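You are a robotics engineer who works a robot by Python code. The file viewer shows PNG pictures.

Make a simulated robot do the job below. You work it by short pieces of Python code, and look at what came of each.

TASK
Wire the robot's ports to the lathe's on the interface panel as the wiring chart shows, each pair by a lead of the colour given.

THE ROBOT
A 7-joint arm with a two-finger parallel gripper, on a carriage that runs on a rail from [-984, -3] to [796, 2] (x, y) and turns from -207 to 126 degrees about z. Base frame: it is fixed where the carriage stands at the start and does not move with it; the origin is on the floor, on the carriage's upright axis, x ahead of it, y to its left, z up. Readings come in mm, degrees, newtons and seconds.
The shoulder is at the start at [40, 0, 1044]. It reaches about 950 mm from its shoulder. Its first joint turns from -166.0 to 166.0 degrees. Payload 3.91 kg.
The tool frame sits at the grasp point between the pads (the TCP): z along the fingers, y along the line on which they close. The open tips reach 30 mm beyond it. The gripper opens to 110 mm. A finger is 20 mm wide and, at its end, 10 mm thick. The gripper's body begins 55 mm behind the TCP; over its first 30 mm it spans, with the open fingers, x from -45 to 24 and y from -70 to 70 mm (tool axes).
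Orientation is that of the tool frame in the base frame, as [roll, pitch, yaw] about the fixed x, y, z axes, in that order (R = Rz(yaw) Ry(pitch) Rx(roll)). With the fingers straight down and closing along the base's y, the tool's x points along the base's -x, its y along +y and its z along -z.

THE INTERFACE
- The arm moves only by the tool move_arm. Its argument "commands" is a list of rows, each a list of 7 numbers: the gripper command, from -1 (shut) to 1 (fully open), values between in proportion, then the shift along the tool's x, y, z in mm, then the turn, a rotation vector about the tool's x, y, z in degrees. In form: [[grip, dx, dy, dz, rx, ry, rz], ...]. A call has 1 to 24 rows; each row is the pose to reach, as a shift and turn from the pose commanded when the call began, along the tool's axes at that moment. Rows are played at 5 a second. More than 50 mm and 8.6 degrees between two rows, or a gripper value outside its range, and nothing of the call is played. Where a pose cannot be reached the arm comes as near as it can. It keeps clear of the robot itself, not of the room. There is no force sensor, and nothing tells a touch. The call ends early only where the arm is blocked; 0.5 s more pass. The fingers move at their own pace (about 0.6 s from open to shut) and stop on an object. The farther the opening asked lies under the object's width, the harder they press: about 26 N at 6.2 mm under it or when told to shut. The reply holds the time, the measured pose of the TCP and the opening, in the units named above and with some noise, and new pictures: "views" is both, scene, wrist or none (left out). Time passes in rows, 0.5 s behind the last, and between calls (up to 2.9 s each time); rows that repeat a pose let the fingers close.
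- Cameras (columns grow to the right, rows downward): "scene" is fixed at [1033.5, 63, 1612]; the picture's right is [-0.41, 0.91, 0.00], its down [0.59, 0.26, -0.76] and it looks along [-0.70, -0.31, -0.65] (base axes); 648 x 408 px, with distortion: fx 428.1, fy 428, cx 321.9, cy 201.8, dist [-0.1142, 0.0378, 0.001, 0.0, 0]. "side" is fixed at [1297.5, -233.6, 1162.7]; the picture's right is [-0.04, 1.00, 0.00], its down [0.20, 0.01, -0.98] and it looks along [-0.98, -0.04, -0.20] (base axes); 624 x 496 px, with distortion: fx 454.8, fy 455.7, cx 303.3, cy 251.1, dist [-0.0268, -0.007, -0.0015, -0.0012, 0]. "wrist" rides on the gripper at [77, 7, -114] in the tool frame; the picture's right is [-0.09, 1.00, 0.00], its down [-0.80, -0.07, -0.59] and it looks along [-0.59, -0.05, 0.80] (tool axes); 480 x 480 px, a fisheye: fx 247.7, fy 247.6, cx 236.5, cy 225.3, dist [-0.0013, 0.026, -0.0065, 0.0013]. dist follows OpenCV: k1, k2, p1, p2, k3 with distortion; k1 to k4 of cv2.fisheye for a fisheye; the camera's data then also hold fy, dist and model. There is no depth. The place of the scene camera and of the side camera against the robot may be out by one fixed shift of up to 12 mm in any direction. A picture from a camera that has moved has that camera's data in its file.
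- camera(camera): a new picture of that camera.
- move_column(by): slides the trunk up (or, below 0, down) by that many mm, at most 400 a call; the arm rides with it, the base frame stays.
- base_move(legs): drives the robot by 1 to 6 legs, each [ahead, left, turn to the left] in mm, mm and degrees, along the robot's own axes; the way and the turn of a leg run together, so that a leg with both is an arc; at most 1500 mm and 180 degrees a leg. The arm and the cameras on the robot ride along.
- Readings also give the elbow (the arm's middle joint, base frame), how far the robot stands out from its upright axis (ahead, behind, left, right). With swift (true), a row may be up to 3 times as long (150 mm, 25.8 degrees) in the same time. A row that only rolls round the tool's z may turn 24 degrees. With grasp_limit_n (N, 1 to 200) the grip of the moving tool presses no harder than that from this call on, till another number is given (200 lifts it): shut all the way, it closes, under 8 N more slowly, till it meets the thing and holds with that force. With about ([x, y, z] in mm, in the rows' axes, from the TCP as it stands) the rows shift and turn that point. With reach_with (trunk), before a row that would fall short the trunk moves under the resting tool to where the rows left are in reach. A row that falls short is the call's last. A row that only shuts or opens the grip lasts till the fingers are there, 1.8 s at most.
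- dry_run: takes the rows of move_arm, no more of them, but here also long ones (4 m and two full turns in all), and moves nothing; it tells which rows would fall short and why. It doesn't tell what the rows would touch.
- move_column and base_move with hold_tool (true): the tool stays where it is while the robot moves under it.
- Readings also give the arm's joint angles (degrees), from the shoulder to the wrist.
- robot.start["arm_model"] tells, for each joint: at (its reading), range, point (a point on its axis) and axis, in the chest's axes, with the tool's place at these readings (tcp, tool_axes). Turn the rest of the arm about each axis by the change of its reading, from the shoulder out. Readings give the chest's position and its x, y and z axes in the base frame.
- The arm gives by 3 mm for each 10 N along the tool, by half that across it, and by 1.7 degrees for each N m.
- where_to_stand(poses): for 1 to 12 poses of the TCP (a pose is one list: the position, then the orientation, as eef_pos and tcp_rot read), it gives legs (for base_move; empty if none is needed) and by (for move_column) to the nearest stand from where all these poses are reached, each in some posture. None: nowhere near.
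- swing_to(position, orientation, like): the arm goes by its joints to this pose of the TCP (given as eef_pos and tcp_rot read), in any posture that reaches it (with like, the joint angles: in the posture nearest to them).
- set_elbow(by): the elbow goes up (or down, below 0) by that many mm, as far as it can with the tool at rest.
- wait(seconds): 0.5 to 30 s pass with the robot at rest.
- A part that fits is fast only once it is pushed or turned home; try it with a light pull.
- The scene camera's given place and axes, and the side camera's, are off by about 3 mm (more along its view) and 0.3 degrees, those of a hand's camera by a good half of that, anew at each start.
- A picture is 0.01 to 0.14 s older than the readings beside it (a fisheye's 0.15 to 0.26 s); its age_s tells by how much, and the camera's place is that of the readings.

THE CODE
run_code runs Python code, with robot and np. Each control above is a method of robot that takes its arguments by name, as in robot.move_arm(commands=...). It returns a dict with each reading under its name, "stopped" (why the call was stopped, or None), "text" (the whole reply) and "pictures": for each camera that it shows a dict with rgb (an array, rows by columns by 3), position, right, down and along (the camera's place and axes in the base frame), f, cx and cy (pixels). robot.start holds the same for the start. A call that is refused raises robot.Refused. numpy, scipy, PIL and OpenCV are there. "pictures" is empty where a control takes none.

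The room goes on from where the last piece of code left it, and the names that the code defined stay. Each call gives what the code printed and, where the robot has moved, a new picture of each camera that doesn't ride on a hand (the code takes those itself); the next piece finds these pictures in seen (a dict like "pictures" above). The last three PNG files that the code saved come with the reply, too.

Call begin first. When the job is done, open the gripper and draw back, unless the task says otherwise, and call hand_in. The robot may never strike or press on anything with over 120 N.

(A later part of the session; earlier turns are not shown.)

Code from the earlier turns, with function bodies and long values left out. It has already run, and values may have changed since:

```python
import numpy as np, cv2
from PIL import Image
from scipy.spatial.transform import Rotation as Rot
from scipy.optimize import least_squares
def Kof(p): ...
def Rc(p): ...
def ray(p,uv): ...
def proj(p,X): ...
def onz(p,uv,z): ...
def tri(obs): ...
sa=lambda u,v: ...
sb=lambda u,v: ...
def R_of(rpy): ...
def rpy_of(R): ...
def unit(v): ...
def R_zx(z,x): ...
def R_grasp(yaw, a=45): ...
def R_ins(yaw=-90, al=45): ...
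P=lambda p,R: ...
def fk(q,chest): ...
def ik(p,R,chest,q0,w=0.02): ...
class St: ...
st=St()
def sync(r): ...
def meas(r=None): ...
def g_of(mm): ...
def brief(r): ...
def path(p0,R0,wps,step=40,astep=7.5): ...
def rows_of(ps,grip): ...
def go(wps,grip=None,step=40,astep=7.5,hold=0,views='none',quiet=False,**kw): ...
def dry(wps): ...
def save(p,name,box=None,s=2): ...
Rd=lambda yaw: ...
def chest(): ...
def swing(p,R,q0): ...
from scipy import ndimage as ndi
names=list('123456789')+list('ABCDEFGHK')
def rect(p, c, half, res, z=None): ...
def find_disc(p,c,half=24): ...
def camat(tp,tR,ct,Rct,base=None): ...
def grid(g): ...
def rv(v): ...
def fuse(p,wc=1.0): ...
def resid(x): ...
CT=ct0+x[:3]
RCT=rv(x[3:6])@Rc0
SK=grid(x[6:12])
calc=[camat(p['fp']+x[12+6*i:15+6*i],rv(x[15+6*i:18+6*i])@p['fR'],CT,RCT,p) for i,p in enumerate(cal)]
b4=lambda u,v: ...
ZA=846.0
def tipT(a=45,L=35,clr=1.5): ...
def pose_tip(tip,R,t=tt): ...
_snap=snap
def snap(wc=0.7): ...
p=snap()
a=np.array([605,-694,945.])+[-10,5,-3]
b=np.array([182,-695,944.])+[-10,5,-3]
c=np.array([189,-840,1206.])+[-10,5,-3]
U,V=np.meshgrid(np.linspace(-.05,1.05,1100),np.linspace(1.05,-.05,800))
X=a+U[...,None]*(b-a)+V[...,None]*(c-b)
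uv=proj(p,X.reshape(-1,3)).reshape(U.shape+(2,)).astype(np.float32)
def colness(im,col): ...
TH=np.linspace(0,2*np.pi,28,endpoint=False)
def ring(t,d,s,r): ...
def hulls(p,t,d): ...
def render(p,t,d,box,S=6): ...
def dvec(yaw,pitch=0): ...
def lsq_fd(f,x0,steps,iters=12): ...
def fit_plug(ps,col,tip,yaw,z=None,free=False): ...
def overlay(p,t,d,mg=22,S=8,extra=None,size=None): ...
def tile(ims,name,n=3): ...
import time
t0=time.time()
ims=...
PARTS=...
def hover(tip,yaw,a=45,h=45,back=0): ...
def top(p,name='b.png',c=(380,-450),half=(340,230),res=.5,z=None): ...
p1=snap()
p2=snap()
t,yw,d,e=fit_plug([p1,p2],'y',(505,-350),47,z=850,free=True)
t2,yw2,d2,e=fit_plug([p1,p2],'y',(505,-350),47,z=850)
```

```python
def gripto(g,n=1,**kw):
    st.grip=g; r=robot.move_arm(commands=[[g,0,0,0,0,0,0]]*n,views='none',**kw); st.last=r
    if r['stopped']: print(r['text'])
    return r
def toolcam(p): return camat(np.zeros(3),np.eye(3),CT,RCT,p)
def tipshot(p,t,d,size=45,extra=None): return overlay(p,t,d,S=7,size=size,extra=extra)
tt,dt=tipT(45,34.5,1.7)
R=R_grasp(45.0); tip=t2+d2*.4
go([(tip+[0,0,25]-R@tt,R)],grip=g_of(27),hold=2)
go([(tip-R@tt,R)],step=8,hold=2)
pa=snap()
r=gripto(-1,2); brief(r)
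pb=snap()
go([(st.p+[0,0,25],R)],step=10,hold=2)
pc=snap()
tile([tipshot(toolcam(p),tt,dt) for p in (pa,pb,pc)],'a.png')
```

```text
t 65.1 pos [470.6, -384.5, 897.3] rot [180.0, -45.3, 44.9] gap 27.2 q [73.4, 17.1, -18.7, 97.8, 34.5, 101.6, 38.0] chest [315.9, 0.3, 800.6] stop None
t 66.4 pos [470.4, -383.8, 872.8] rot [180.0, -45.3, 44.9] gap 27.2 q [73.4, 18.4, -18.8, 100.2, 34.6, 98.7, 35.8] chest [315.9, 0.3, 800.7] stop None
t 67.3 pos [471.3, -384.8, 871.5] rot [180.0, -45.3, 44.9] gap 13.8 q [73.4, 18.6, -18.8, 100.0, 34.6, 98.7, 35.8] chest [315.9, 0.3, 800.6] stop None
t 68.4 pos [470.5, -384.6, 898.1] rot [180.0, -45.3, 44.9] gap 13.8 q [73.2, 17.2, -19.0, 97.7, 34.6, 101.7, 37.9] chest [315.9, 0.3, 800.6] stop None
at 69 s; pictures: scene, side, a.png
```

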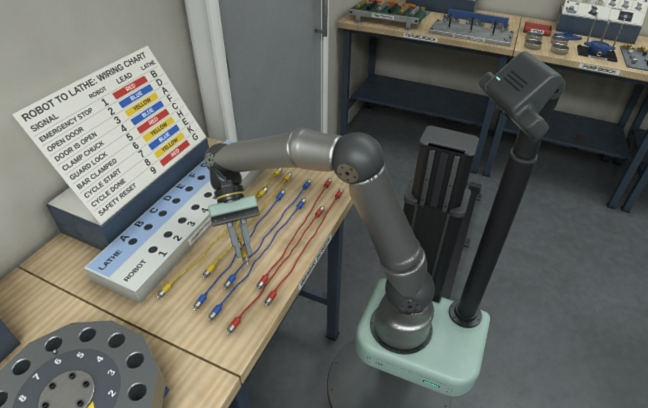

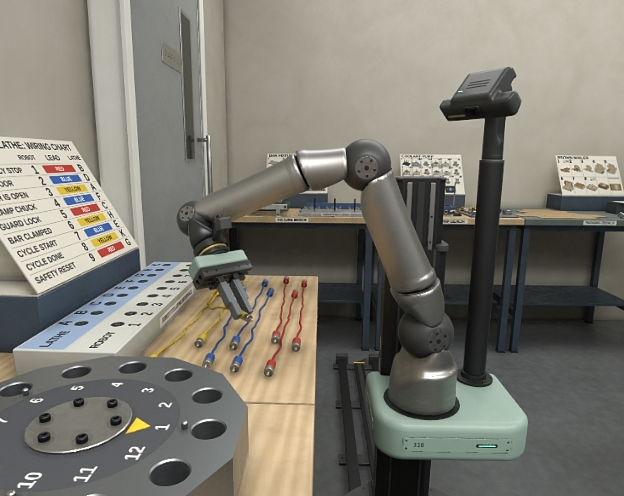

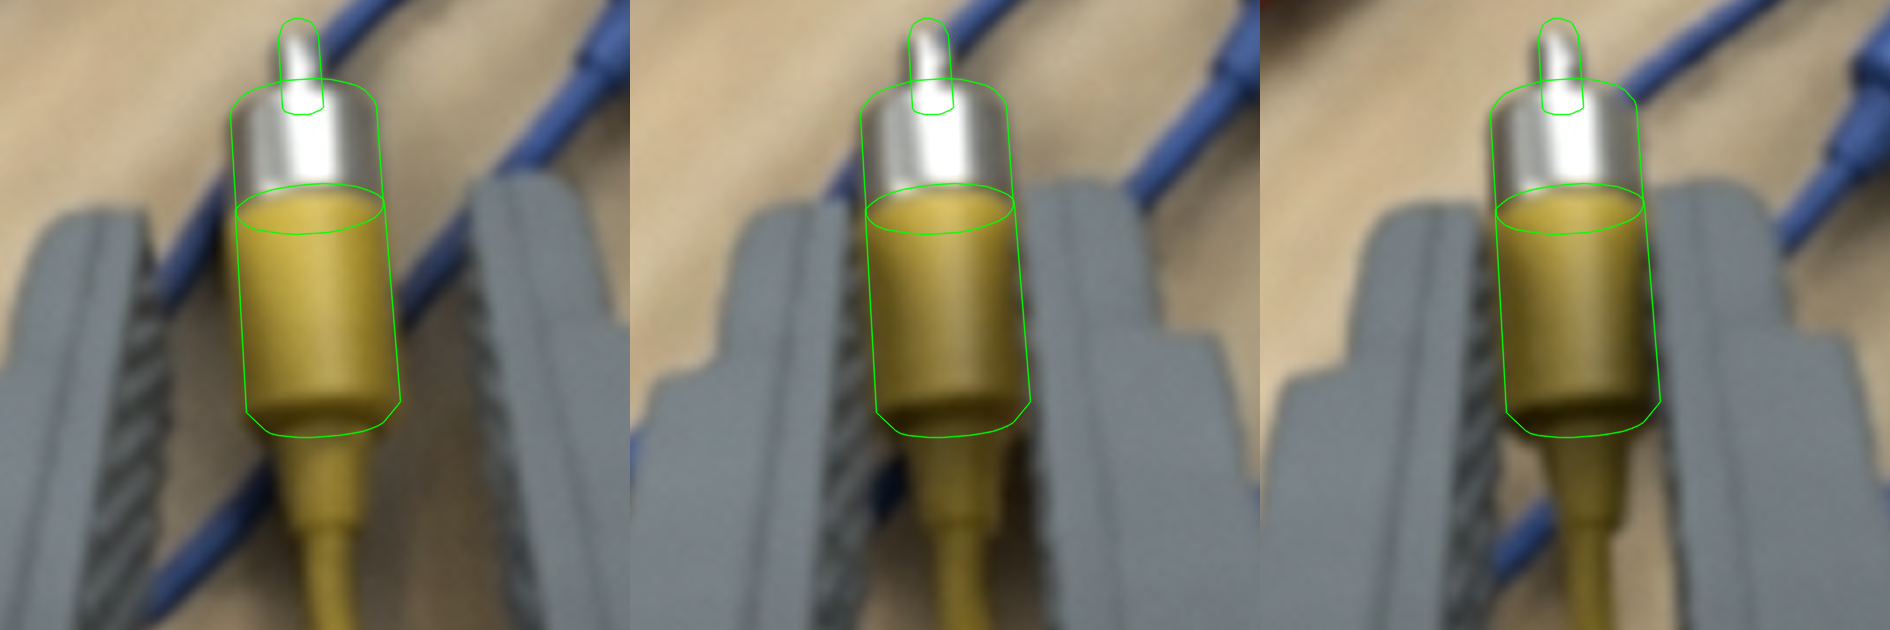

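```python
def ya_of(R):
    y=R[:,1]; yaw=np.degrees(np.arctan2(y[0],-y[1])); d=dvec(yaw)
    if yaw<-90: yaw+=360
    return yaw,np.degrees(np.arctan2(R[:,2]@d,-R[2,2]))
def goT(wps,t=None,step=35,astep=7,**kw):
    # wps: (tip position, yaw, lean); straight lines of the tool point t
    t=st.tt if t is None else t
    a=np.r_[st.p+st.R@t,ya_of(st.R)]; out=[]
    for w in wps:
        b=np.r_[w[0],w[1],w[2]].astype(float)
        ang=np.hypot(b[3]-a[3],b[4]-a[4])
        n=max(1,int(np.ceil(max(np.linalg.norm(b[:3]-a[:3])/(w[3] if len(w)>3 else step),ang/astep))))
        for i in range(1,n+1):
            c=a+(b-a)*i/n; R=R_grasp(c[3],c[4]); out.append((c[:3]-R@t,R))
        a=b
    return go(out,step=49,astep=8.5,**kw)
st.tt=tt-dt*.7; st.dt=dt
goT([([480,-390,960],50,30),([350,-500,980],70,-10),([200,-590,960],90,-45),(SK['K']+[0,0,30],90,-45)],hold=2)
p=snap(); save(p,'a.png')
def crops():
    a=snap_fixed('scene'); b=snap_fixed('side')
    return a,b
def fixed(name='c.png'):
    a=robot.camera(camera='scene')['pictures']['scene']; b=robot.camera(camera='side')['pictures']['side']
    A=cv2.resize(a['rgb'][90:350,70:370],None,fx=3,fy=3,interpolation=cv2.INTER_CUBIC); B=cv2.resize(b['rgb'][190:385,40:330],None,fx=4,fy=4,interpolation=cv2.INTER_CUBIC)
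    Image.fromarray(np.hstack([A,B])).save(name); return a,b
_=fixed()
```

```text
t 73.2 pos [119.8, -617.8, 962.7] rot [179.8, 44.9, 89.6] gap 13.7 q [101.8, 21.6, -20.1, 81.1, 40.2, 43.3, -48.9] chest [315.6, 0.5, 801.1] stop None
at 73 s; pictures: scene, side, a.png
```

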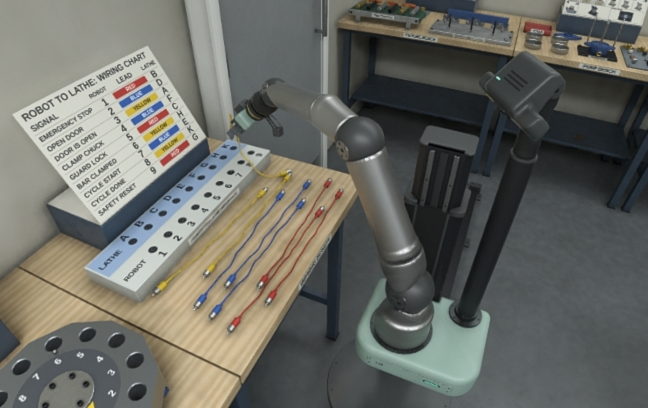

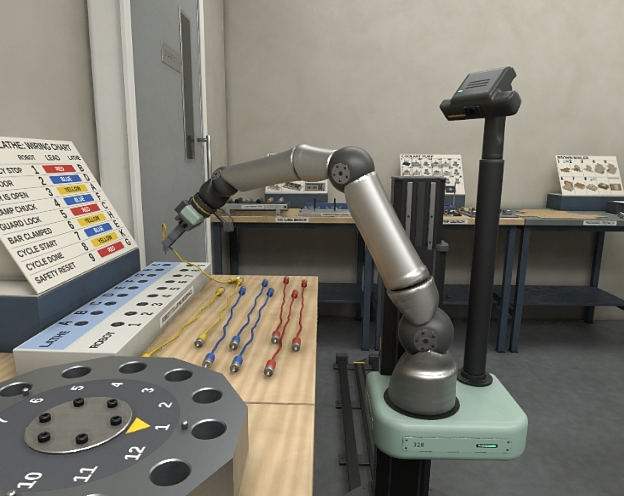

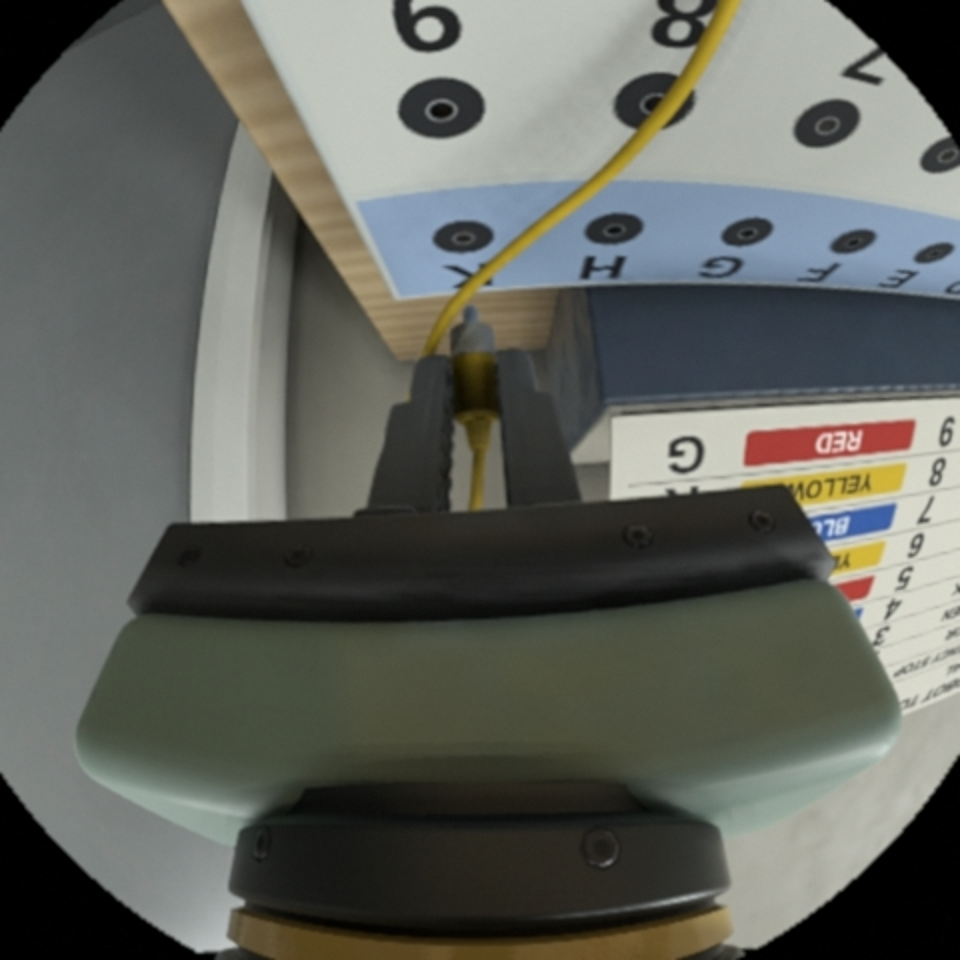

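```python
def fixed(name='c.png'):
    a=robot.camera(camera='scene')['pictures']['scene']; b=robot.camera(camera='side')['pictures']['side']
    A=cv2.resize(a['rgb'][90:350,70:370],None,fx=3,fy=3,interpolation=cv2.INTER_CUBIC); B=cv2.resize(b['rgb'][190:385,60:325],None,fx=4,fy=4,interpolation=cv2.INTER_CUBIC)
    Image.fromarray(np.hstack([A,B])).save(name); return a,b
def bil(im,uv):
    return np.stack([ndi.map_coordinates(im[...,k].astype(float),[uv[...,1],uv[...,0]],order=1,mode='nearest') for k in range(3)],-1)
RD=11.0
def rim_points(p,n,win=5):
    c=SK[n]; uv0=proj(p,c)
    if not(5<uv0[0]<475 and 5<uv0[1]<262) or np.hypot(*(uv0-[236.5,225.3]))>265: return []
    an=np.linspace(0,2*np.pi,40,endpoint=False); e=np.c_[np.cos(an),np.sin(an),0*an]
    E=proj(p,c+e*RD); Tn=np.roll(E,-1,0)-np.roll(E,1,0); N=np.c_[Tn[:,1],-Tn[:,0]]; N/=np.linalg.norm(N,axis=1)[:,None]
    if ((E-uv0)*N).sum()<0: N=-N
    s=np.arange(-win-2,win+2.01,.25); pr=bil(p['rgb'],E[:,None]+s[None,:,None]*N[:,None]); out=[]
    for i in range(len(an)):
        if not(4<E[i,0]<476 and 4<E[i,1]<476): continue
        g=pr[i].mean(1); dg=g[4:]-g[:-4]; dg[:6]=0; dg[-6:]=0; k=dg.argmax()+2
        a,b=pr[i,k-8],pr[i,min(k+8,len(s)-1)]
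        if not(a.mean()<95 and np.ptp(a)<22 and b.mean()>a.mean()+45 and b.mean()>95): continue
        if b[2]<b[0]*.85 or b[2]>b[0]*1.65: continue
        mid=(a.mean()+b.mean())/2; seg=g[k-8:k+9]; j=np.argmax(seg>mid)
        if j==0: continue
        sk=s[k-8+j-1]+.25*(mid-seg[j-1])/(seg[j]-seg[j-1])
        out.append((n,an[i],E[i]+sk*N[i],N[i]))
    return out if len(out)>=10 else []
def locate(p,verbose=True,ps=1.0,rs=.2):
    q=p; x=np.zeros(7)
    for win in (5,2):
        pts=sum([rim_points(q,n,win) for n in names],[])
        if len(pts)<12: print('no rims'); return p
        X=np.array([SK[n]+RD*np.array([np.cos(a),np.sin(a),0]) for n,a,_,_ in pts]); U=np.array([u for _,_,u,_ in pts]); N=np.array([u for _,_,_,u in pts])
        mk=lambda x:camat(p['fp']+x[:3],rv(x[3:6])@p['fR'],CT,RCT,p)
        def f(x):
            e=(((proj(mk(x),X)-U)*N).sum(1)+x[6])/.35
            return np.r_[np.sign(e)*np.sqrt(np.log1p(e*e)),x[:3]/ps,x[3:6]/rs,x[6]/.5]
        def f0(x):
            e=(((proj(mk(x),X)-U)*N).sum(1)+x[6])/.5
            return np.r_[np.sign(e)*np.sqrt(2*(np.sqrt(1+e*e)-1)),x[:3]/ps,x[3:6]/rs,x[6]/.5]
        x=least_squares(f0,x).x; x=least_squares(f,x).x; q=mk(x)
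    e=((proj(q,X)-U)*N).sum(1)+x[6]
    q['lp'],q['lR']=p['fp']+x[:3],rv(x[3:6])@p['fR']
    if verbose: print('loc',''.join(sorted(set(n for n,_,_,_ in pts))),len(pts),'d',x,'mad',round(float(np.median(np.abs(e))),2))
    return q
def circ(c,r): return np.array(c)+r*np.c_[np.cos(TH),np.sin(TH),0*TH]
def inshot(q,n,size=50,S=7):
    t=q['lp']+q['lR']@st.tt; d=q['lR']@st.dt
    H=hulls(q,t,d); c=(proj(q,t-d*15)+proj(q,SK[n]))/2; h=size
    M=np.array([[-S,0,(h+c[0])*S],[0,-S,(h+c[1])*S]],float)
    im=cv2.warpAffine(q['rgb'],M,(2*h*S,2*h*S),flags=cv2.INTER_CUBIC)
    im=(255*(im/255.)**.75).astype(np.uint8); raw=im.copy()
    T=lambda uv:np.round((c+h-np.array(uv).reshape(-1,2))*S).astype(np.int32)
    for k in ('pin','sleeve','body'): cv2.polylines(im,[T(H[k])],True,(0,255,0),1,cv2.LINE_AA)
    for e in (circ(SK[n],11),circ(SK[n],2.2)): cv2.polylines(im,[T(proj(q,e))],True,(255,0,255),1,cv2.LINE_AA)
    print('tip-socket',t-SK[n],'dir',d)
    return np.hstack([raw,im])
q=locate(p)
Image.fromarray(inshot(q,'K',60)).save('a.png')
A,B=fixed()
```

```text
loc 789EFGHK 301 d [-0.02 -0.57 -0.74 -0.11 -0.02  0.04 -0.1 ] mad 0.07
tip-socket [ 0.73  0.38 28.19] dir [ 0.  0. -1.]
at 73 s; pictures: a.png, c.png
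```

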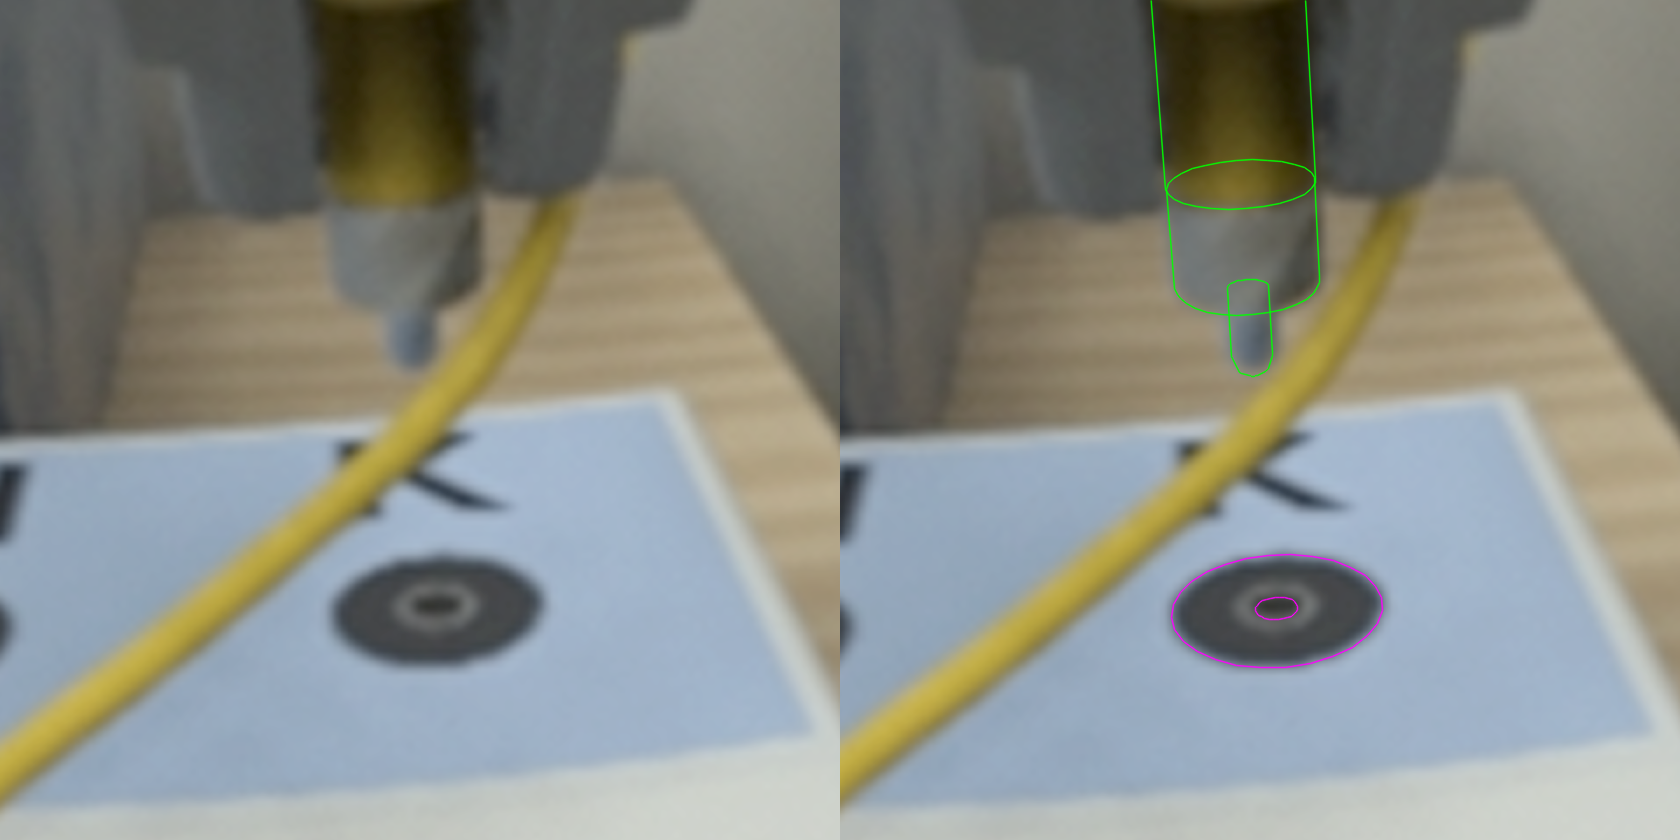

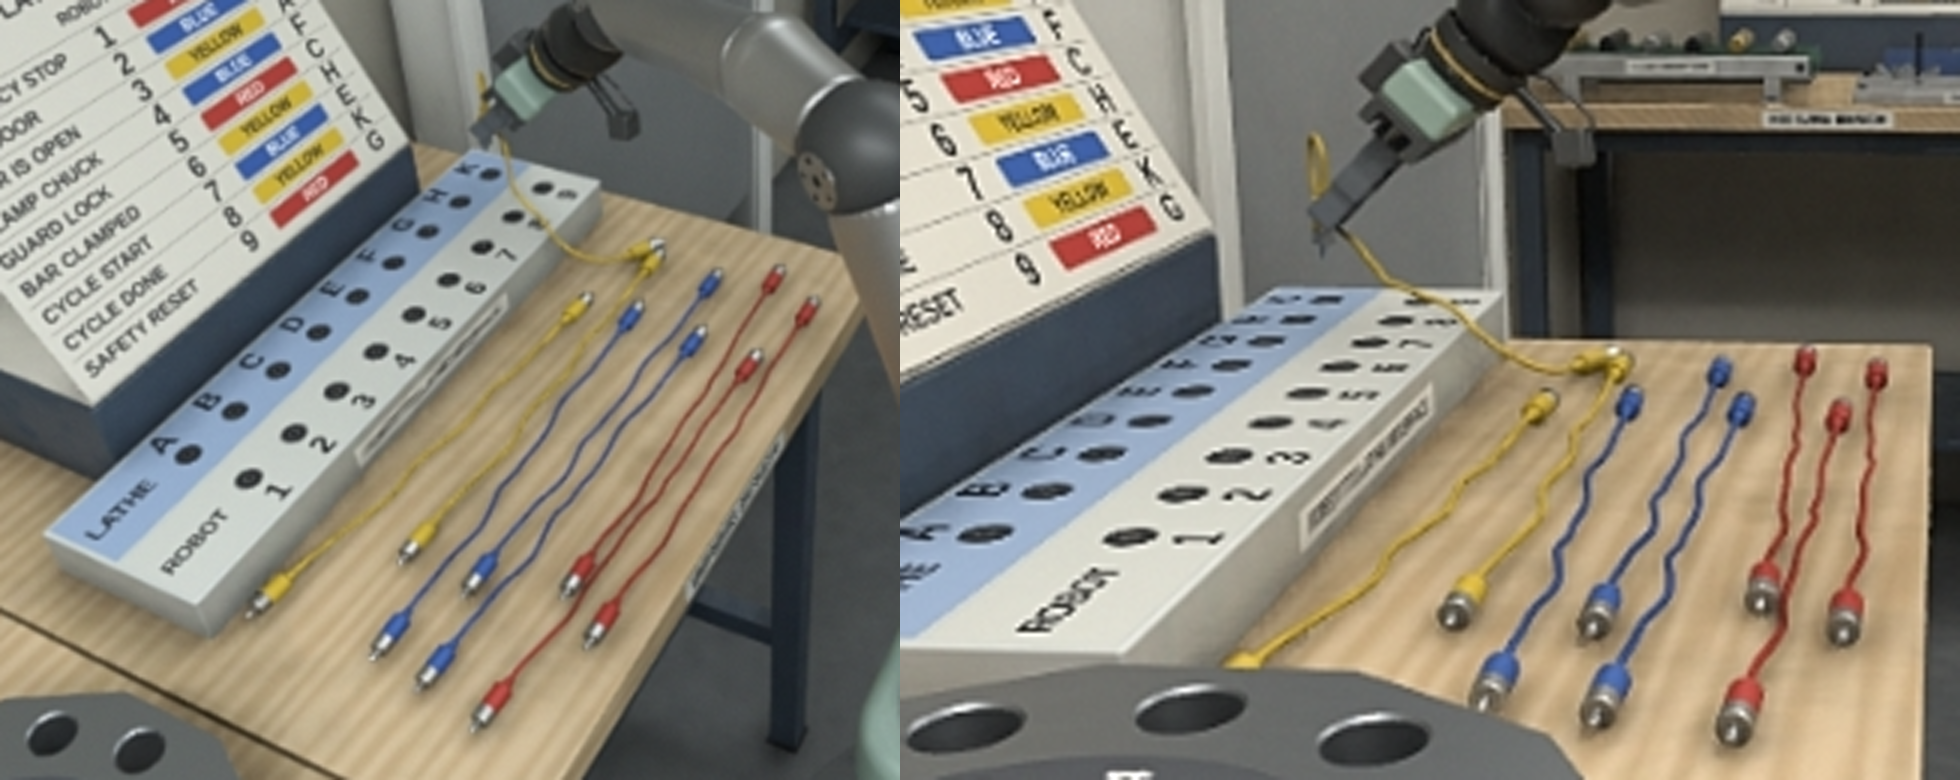

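```python
def nudge(dv,step=6,hold=1,quiet=True,**kw): return go([(st.p+np.array(dv,float),st.R)],step=step,hold=hold,quiet=quiet,**kw)
def tipnow(q): return q['lp']+q['lR']@st.tt
nudge(SK['K']+[0,0,4]-tipnow(q),hold=2)
q=locate(snap())
Image.fromarray(inshot(q,'K',45,9)).save('a.png'); A,B=fixed()
```

```text
loc 789FGHK 246 d [-0.12 -0.23 -0.89 -0.06 -0.07  0.03 -0.11] mad 0.09
tip-socket [-0.42  0.16  3.63] dir [ 0.  0. -1.]
at 75 s; pictures: scene, side, a.png, c.png
```

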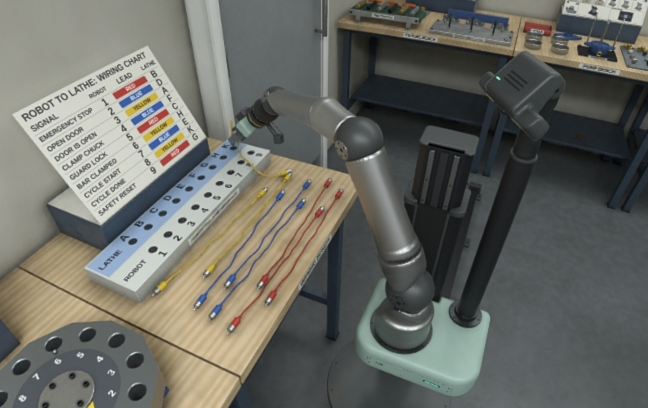

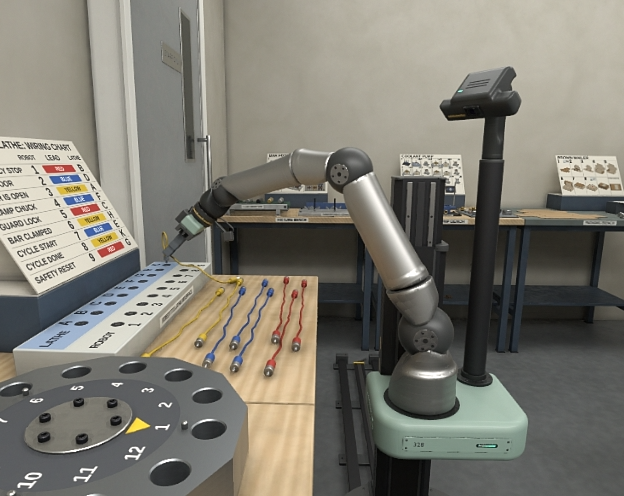

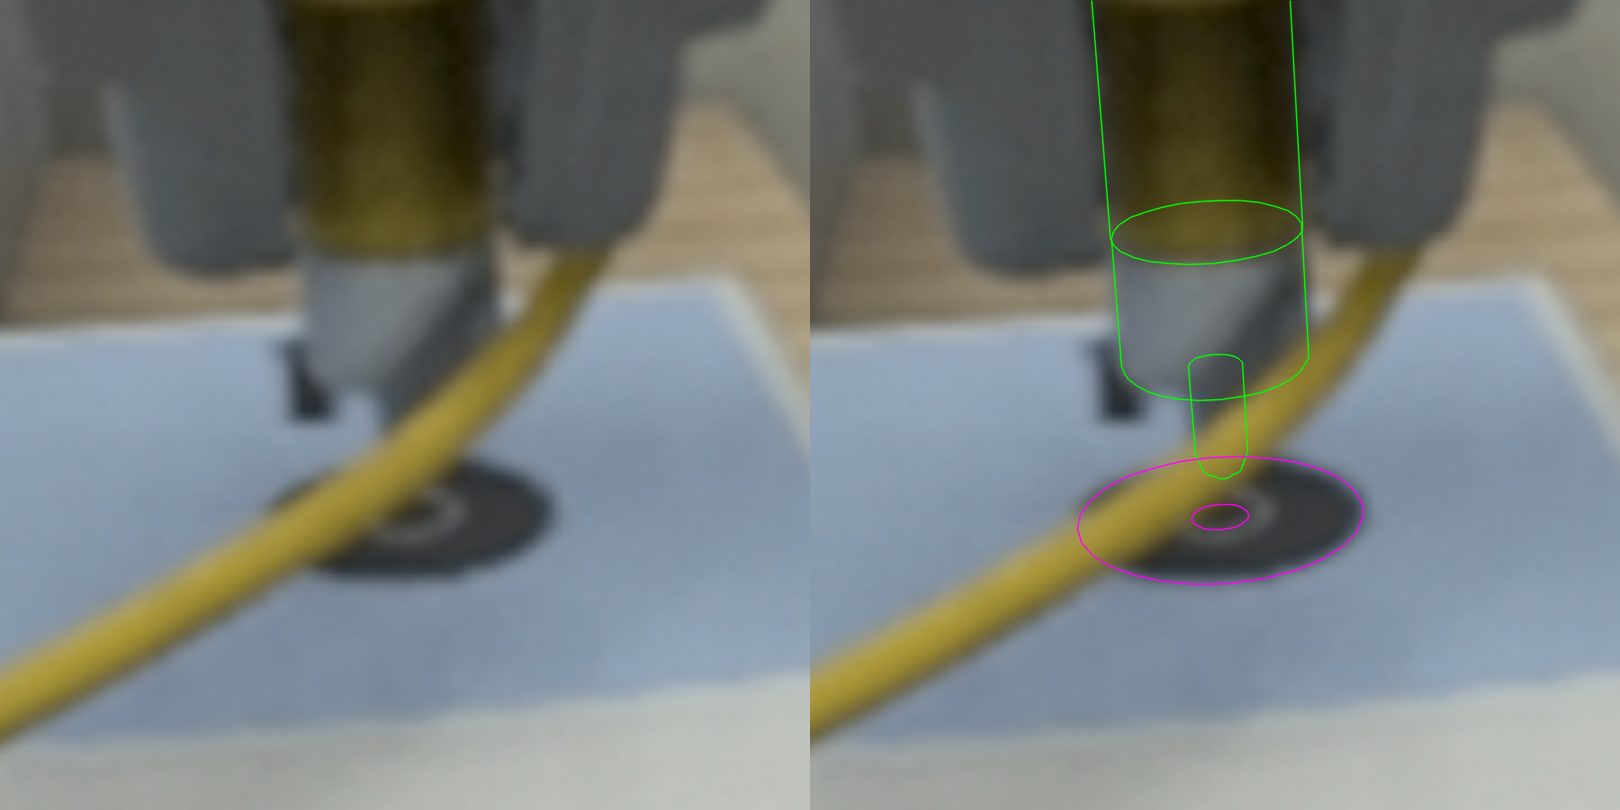

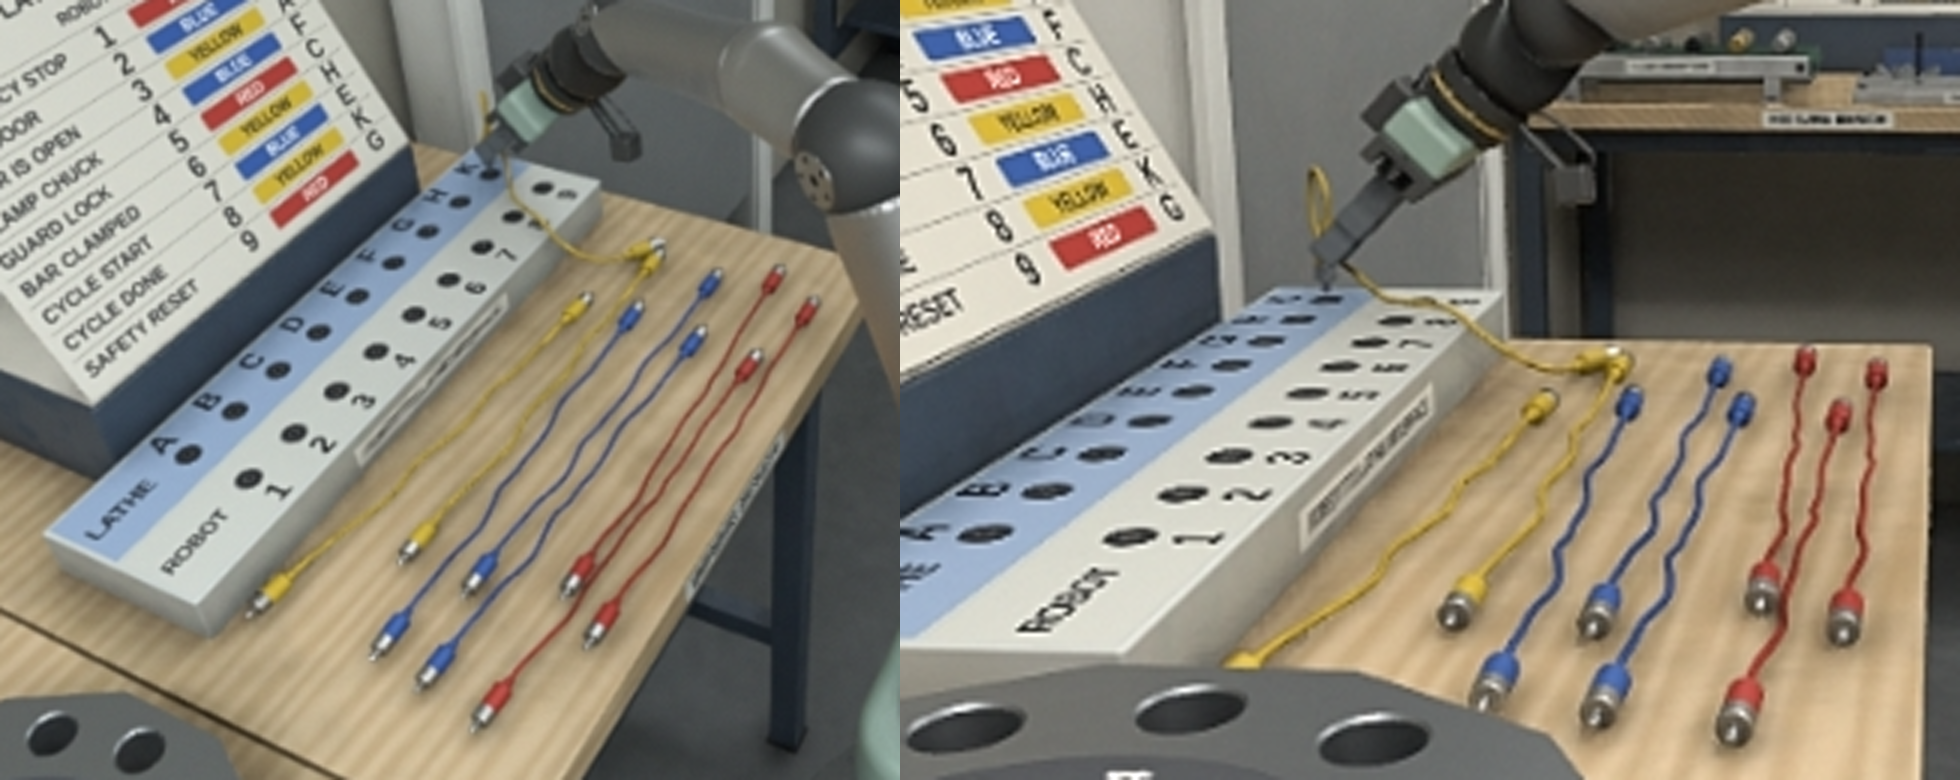

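```python
e=SK['K']-tipnow(q); nudge([e[0],e[1],0],hold=1)
off=None; ims=[]; h0=-e[2]; z0=st.p[2]
for dz in (-5,-3,-3,-3):
    nudge([0,0,dz],step=1.5,hold=1)
    q=locate(snap(0),False,ps=1.5)
    print('cmd h',round(h0+st.p[2]-z0,1),'meas-cmd',q['lp']-st.p,'rot',Rot.from_matrix(q['lR']@st.R.T).as_rotvec(degrees=True),st.last['finger_gap'])
    ims.append(inshot(q,'K',36,6))
    if tipnow(q)[2]-SK['K'][2]-(h0+st.p[2]-z0)>3: break
tile(ims,'a.png',2)
```

```text
cmd h -1.4 meas-cmd [ 0.53 -0.03 -1.3 ] rot [ 0.06 -0.06 -0.16] 13.8
tip-socket [ 0.21 -0.52 -0.51] dir [ 0.  0. -1.]
cmd h -4.4 meas-cmd [0.55 0.15 0.2 ] rot [-0.13 -0.02 -0.17] 13.8
tip-socket [ 0.19 -0.49 -1.94] dir [ 0. -0. -1.]
cmd h -7.4 meas-cmd [0.56 0.33 0.94] rot [-0.42 -0.06 -0.21] 13.8
tip-socket [ 0.22 -0.56 -4.07] dir [ 0.   -0.01 -1.  ]
at 78 s; pictures: scene, side, a.png
```

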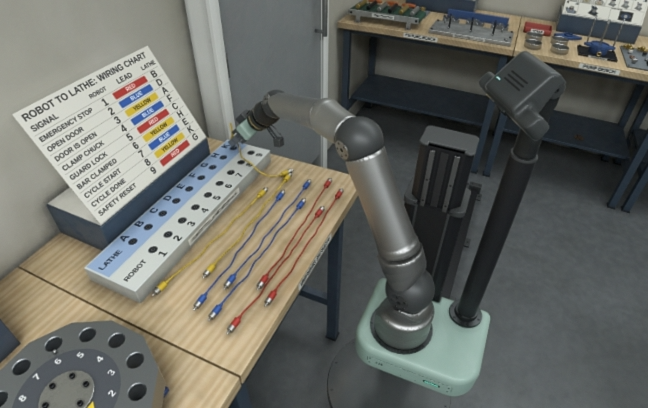

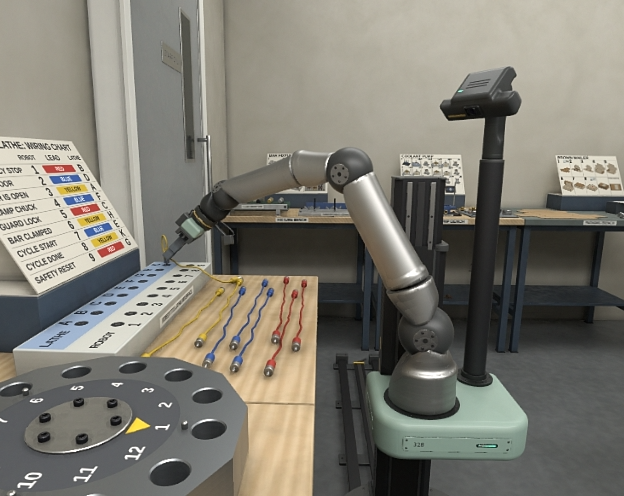

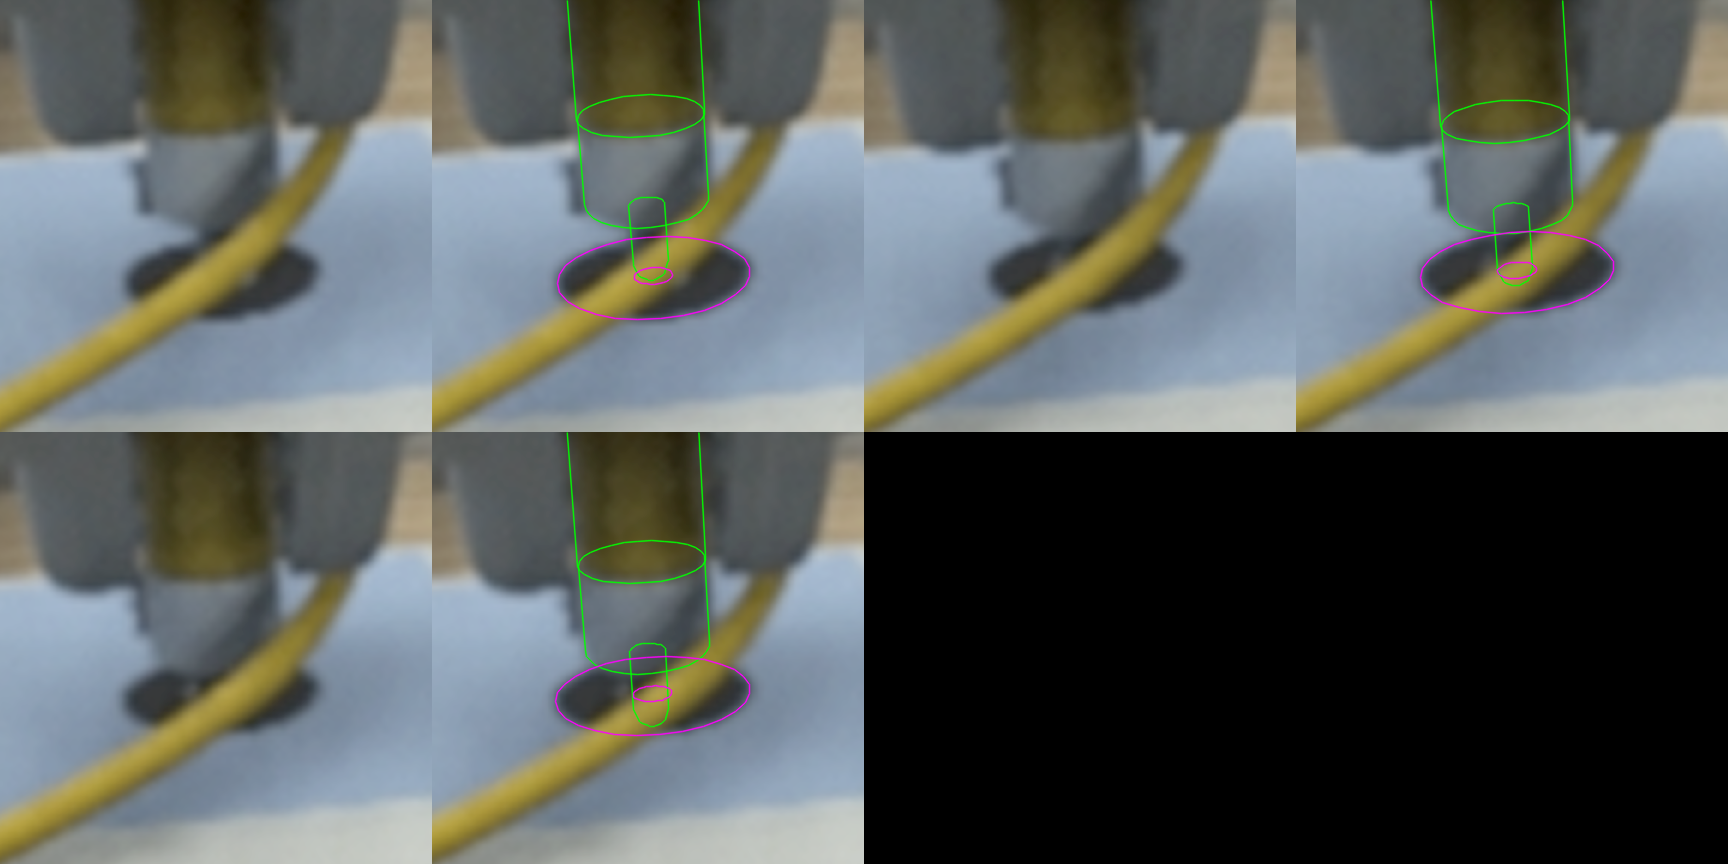

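```python
ims=[]; prev=tipnow(q)[2]
for dz in (-3,-2.5,-2,-2,-2):
    nudge([0,0,dz],step=1.5,hold=1)
    q=locate(snap(0),False,ps=1.5)
    print('cmd h',round(h0+st.p[2]-z0,1),'meas-cmd',q['lp']-st.p,'rot',Rot.from_matrix(q['lR']@st.R.T).as_rotvec(degrees=True),st.last['finger_gap'])
    ims.append(inshot(q,'K',36,6))
    if tipnow(q)[2]-SK['K'][2]-(h0+st.p[2]-z0)>7: break
tile(ims,'a.png',2)
```

```text
cmd h -10.4 meas-cmd [0.56 0.55 3.02] rot [-0.66 -0.04 -0.24] 13.8
tip-socket [ 0.19 -0.54 -4.9 ] dir [ 0.   -0.01 -1.  ]
cmd h -12.9 meas-cmd [0.61 0.71 4.45] rot [-0.92  0.03 -0.21] 13.8
tip-socket [ 0.19 -0.59 -5.87] dir [-0.   -0.02 -1.  ]
cmd h -14.9 meas-cmd [0.55 0.51 4.05] rot [-0.83  0.02 -0.21] 13.8
tip-socket [ 0.14 -0.72 -8.3 ] dir [-0.   -0.01 -1.  ]
cmd h -16.9 meas-cmd [0.55 0.38 4.8 ] rot [-0.79  0.02 -0.18] 13.8
tip-socket [ 0.15 -0.81 -9.57] dir [-0.   -0.01 -1.  ]
at 81 s; pictures: scene, side, a.png
```

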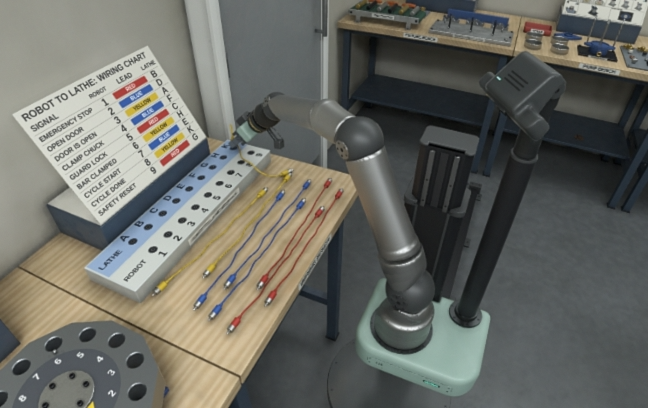

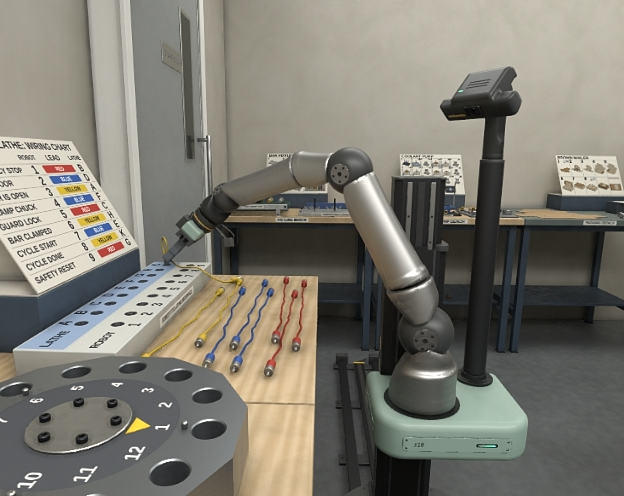

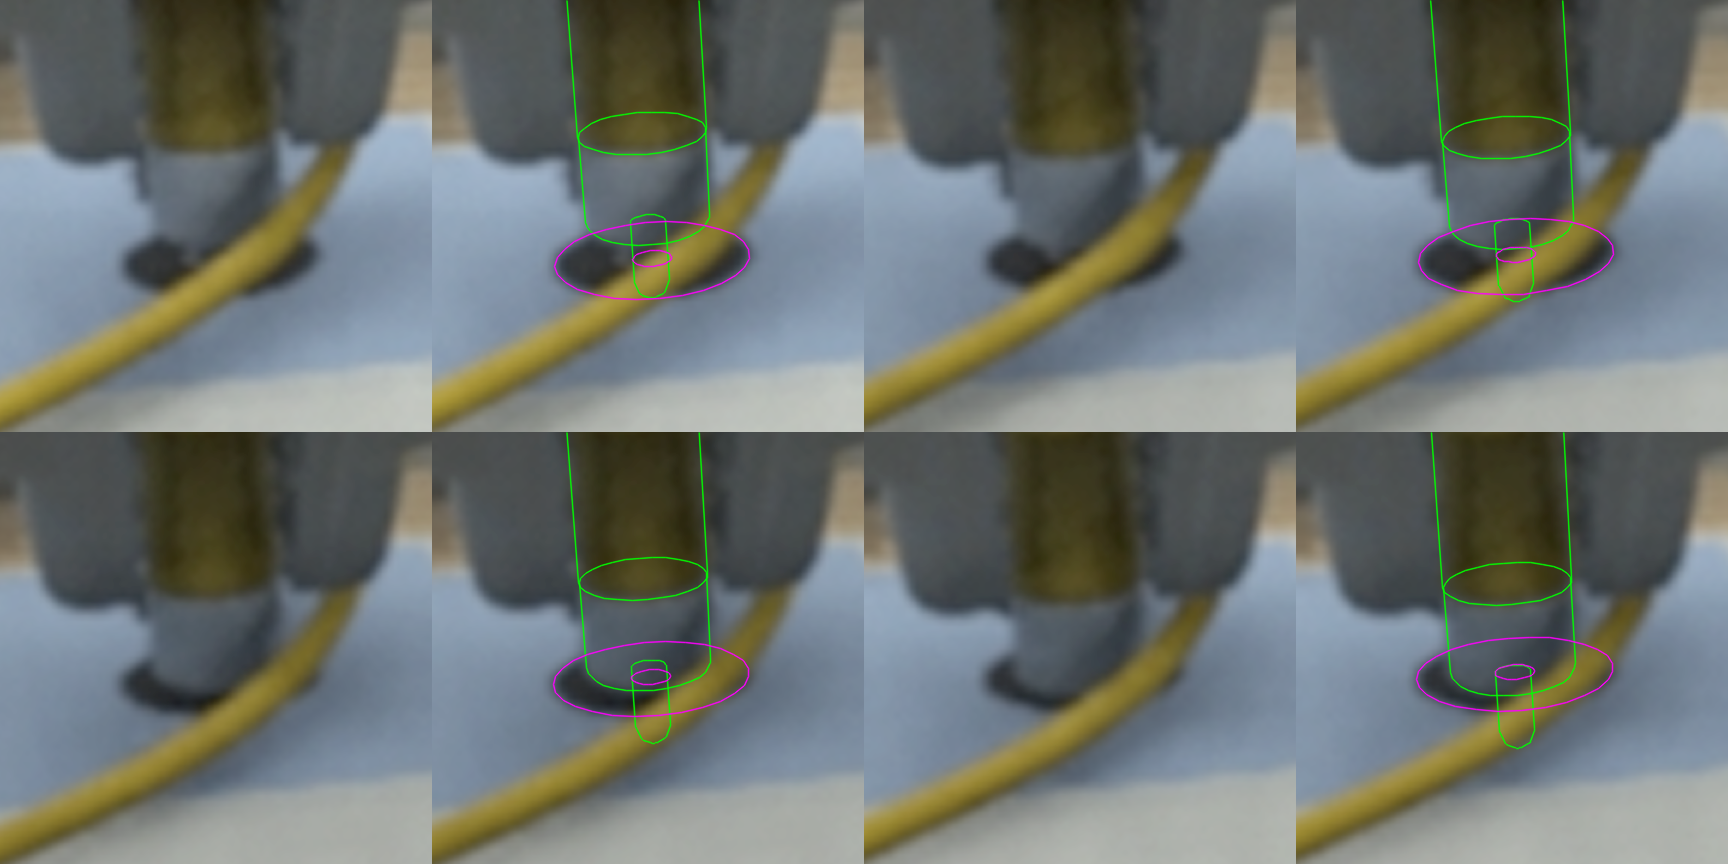

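```python
ims=[]
for dz in (-2,-2,-1.5,12.5,3):
    nudge([0,0,dz],step=2.5,hold=1)
    q=locate(snap(0),False,ps=1.5)
    print('cmd h',round(h0+st.p[2]-z0,1),'meas-cmd',q['lp']-st.p,'rot',Rot.from_matrix(q['lR']@st.R.T).as_rotvec(degrees=True),st.last['finger_gap'])
    ims.append(inshot(q,'K',36,6))
tile(ims,'a.png',2)
```

```text
cmd h -18.9 meas-cmd [0.56 0.45 6.74] rot [-0.89  0.02 -0.18] 13.8
tip-socket [ 0.16 -0.83 -9.59] dir [-0.   -0.02 -1.  ]
OFF 9.636259957172213 t: 81.6
eef_pos: [119.3, -617.6, 923.8]
tcp_rot: [-179.8, 46.1, 89.8]
finger_gap: 13.8
joint angles: [103.4, 22.2, -17.5, 86.8, 45.2, 37.1, -55.4]
elbow: [306.8, -170.1, 1139.9]
joints allow a turn about the tool's z of: [240.0, -130.0]
trunk travel left (down, up): [-246.0, 344.0]
robot x, y, heading: [317.1, 4.2, 0.0]
stands out: [690.0, 1511.0, 221.0, 648.0]
chest position: [316.9, 3.1, 801.1]
chest axes: [[1.0, -0.0016, -0.0003], [0.0016, 1.0, -0.001], [0.0003, 0.001, 1.0]]
Traceback (most recent call last):
  File "code27", line 4, in <module>
    nudge([0,0,dz],step=2.5,hold=1)
    ~~~~~^^^^^^^^^^^^^^^^^^^^^^^^^^
  File "code24", line 2, in nudge
    def nudge(dv,step=6,hold=1,quiet=True,**kw): return go([(st.p+np.array(dv,float),st.R)],step=step,hold=hold,quiet=quiet,**kw)
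                                                        ~~^^^^^^^^^^^^^^^^^^^^^^^^^^^^^^^^^^^^^^^^^^^^^^^^^^^^^^^^^^^^^^^^^^^^^^^
  File "code4", line 38, in go
    print('OFF',e,r['text']); sync(r); raise RuntimeError('off')
                                       ^^^^^^^^^^^^^^^^^^^^^^^^^
RuntimeError: off
at 82 s; pictures: scene, side
```

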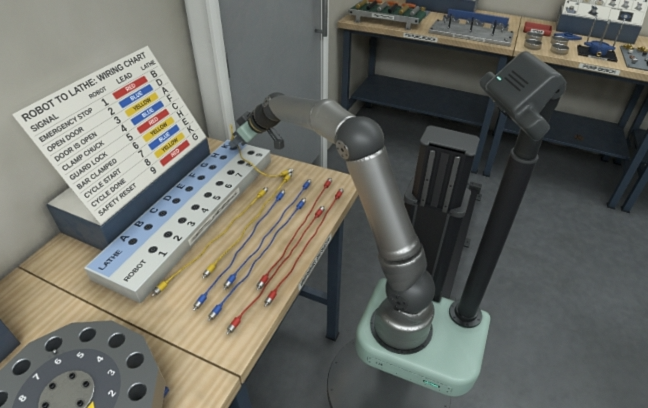

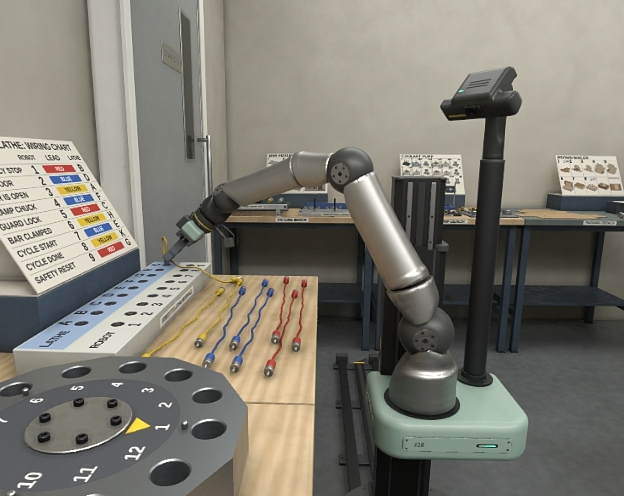

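```python
st.p=q['cp']+[0,0,-2.]; st.R=q['cR'].copy()
def go(wps,grip=None,step=40,astep=7.5,hold=0,views='none',quiet=False,tol=8,**kw):
    if grip is not None: st.grip=grip
    ps=path(st.p,st.R,wps,step,astep); ps+= [ps[-1]]*hold
    while ps:
        n=min(len(ps),24); ch,ps=ps[:n],ps[n:]
        r=robot.move_arm(commands=rows_of(ch,st.grip),views=views if not ps else 'none',**kw)
        st.last=r
        if r['stopped'] or 'short' in r['text'] or 'out of reach' in r['text']:
            print('STOPPED',r['text']); sync(r); raise RuntimeError('stopped')
        st.p,st.R=ch[-1]
        e=np.linalg.norm(np.array(r['eef_pos'])-st.p)
        if e>tol:
            print('OFF (command kept)',e,r['text']); raise RuntimeError('off')
    if not quiet: brief(r)
    return r
ims=[]
for dz in (0,11.3,2.0):
    nudge([0,0,dz],step=3,hold=1,tol=15)
    q=locate(snap(0),False,ps=1.5)
    print('cmd h',round(h0+st.p[2]-z0,1),'meas-cmd',q['lp']-st.p,'rot',Rot.from_matrix(q['lR']@st.R.T).as_rotvec(degrees=True),st.last['finger_gap'])
    ims.append(inshot(q,'K',36,6))
tile(ims,'a.png',2)
```

```text
cmd h -20.9 meas-cmd [0.58 0.65 8.6 ] rot [-1.17  0.07 -0.24] 13.7
tip-socket [ 0.11 -0.86 -9.61] dir [-0.   -0.02 -1.  ]
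cmd h -9.6 meas-cmd [ 0.42  0.09 -2.33] rot [-0.29 -0.09 -0.24] 13.7
tip-socket [ 0.09 -0.69 -9.6 ] dir [ 0. -0. -1.]
cmd h -7.6 meas-cmd [ 0.41 -0.44 -4.08] rot [ 0.34 -0.09 -0.14] 13.7
tip-socket [ 0.12 -0.7  -9.6 ] dir [ 0.    0.01 -1.  ]
at 84 s; pictures: scene, side, a.png
```

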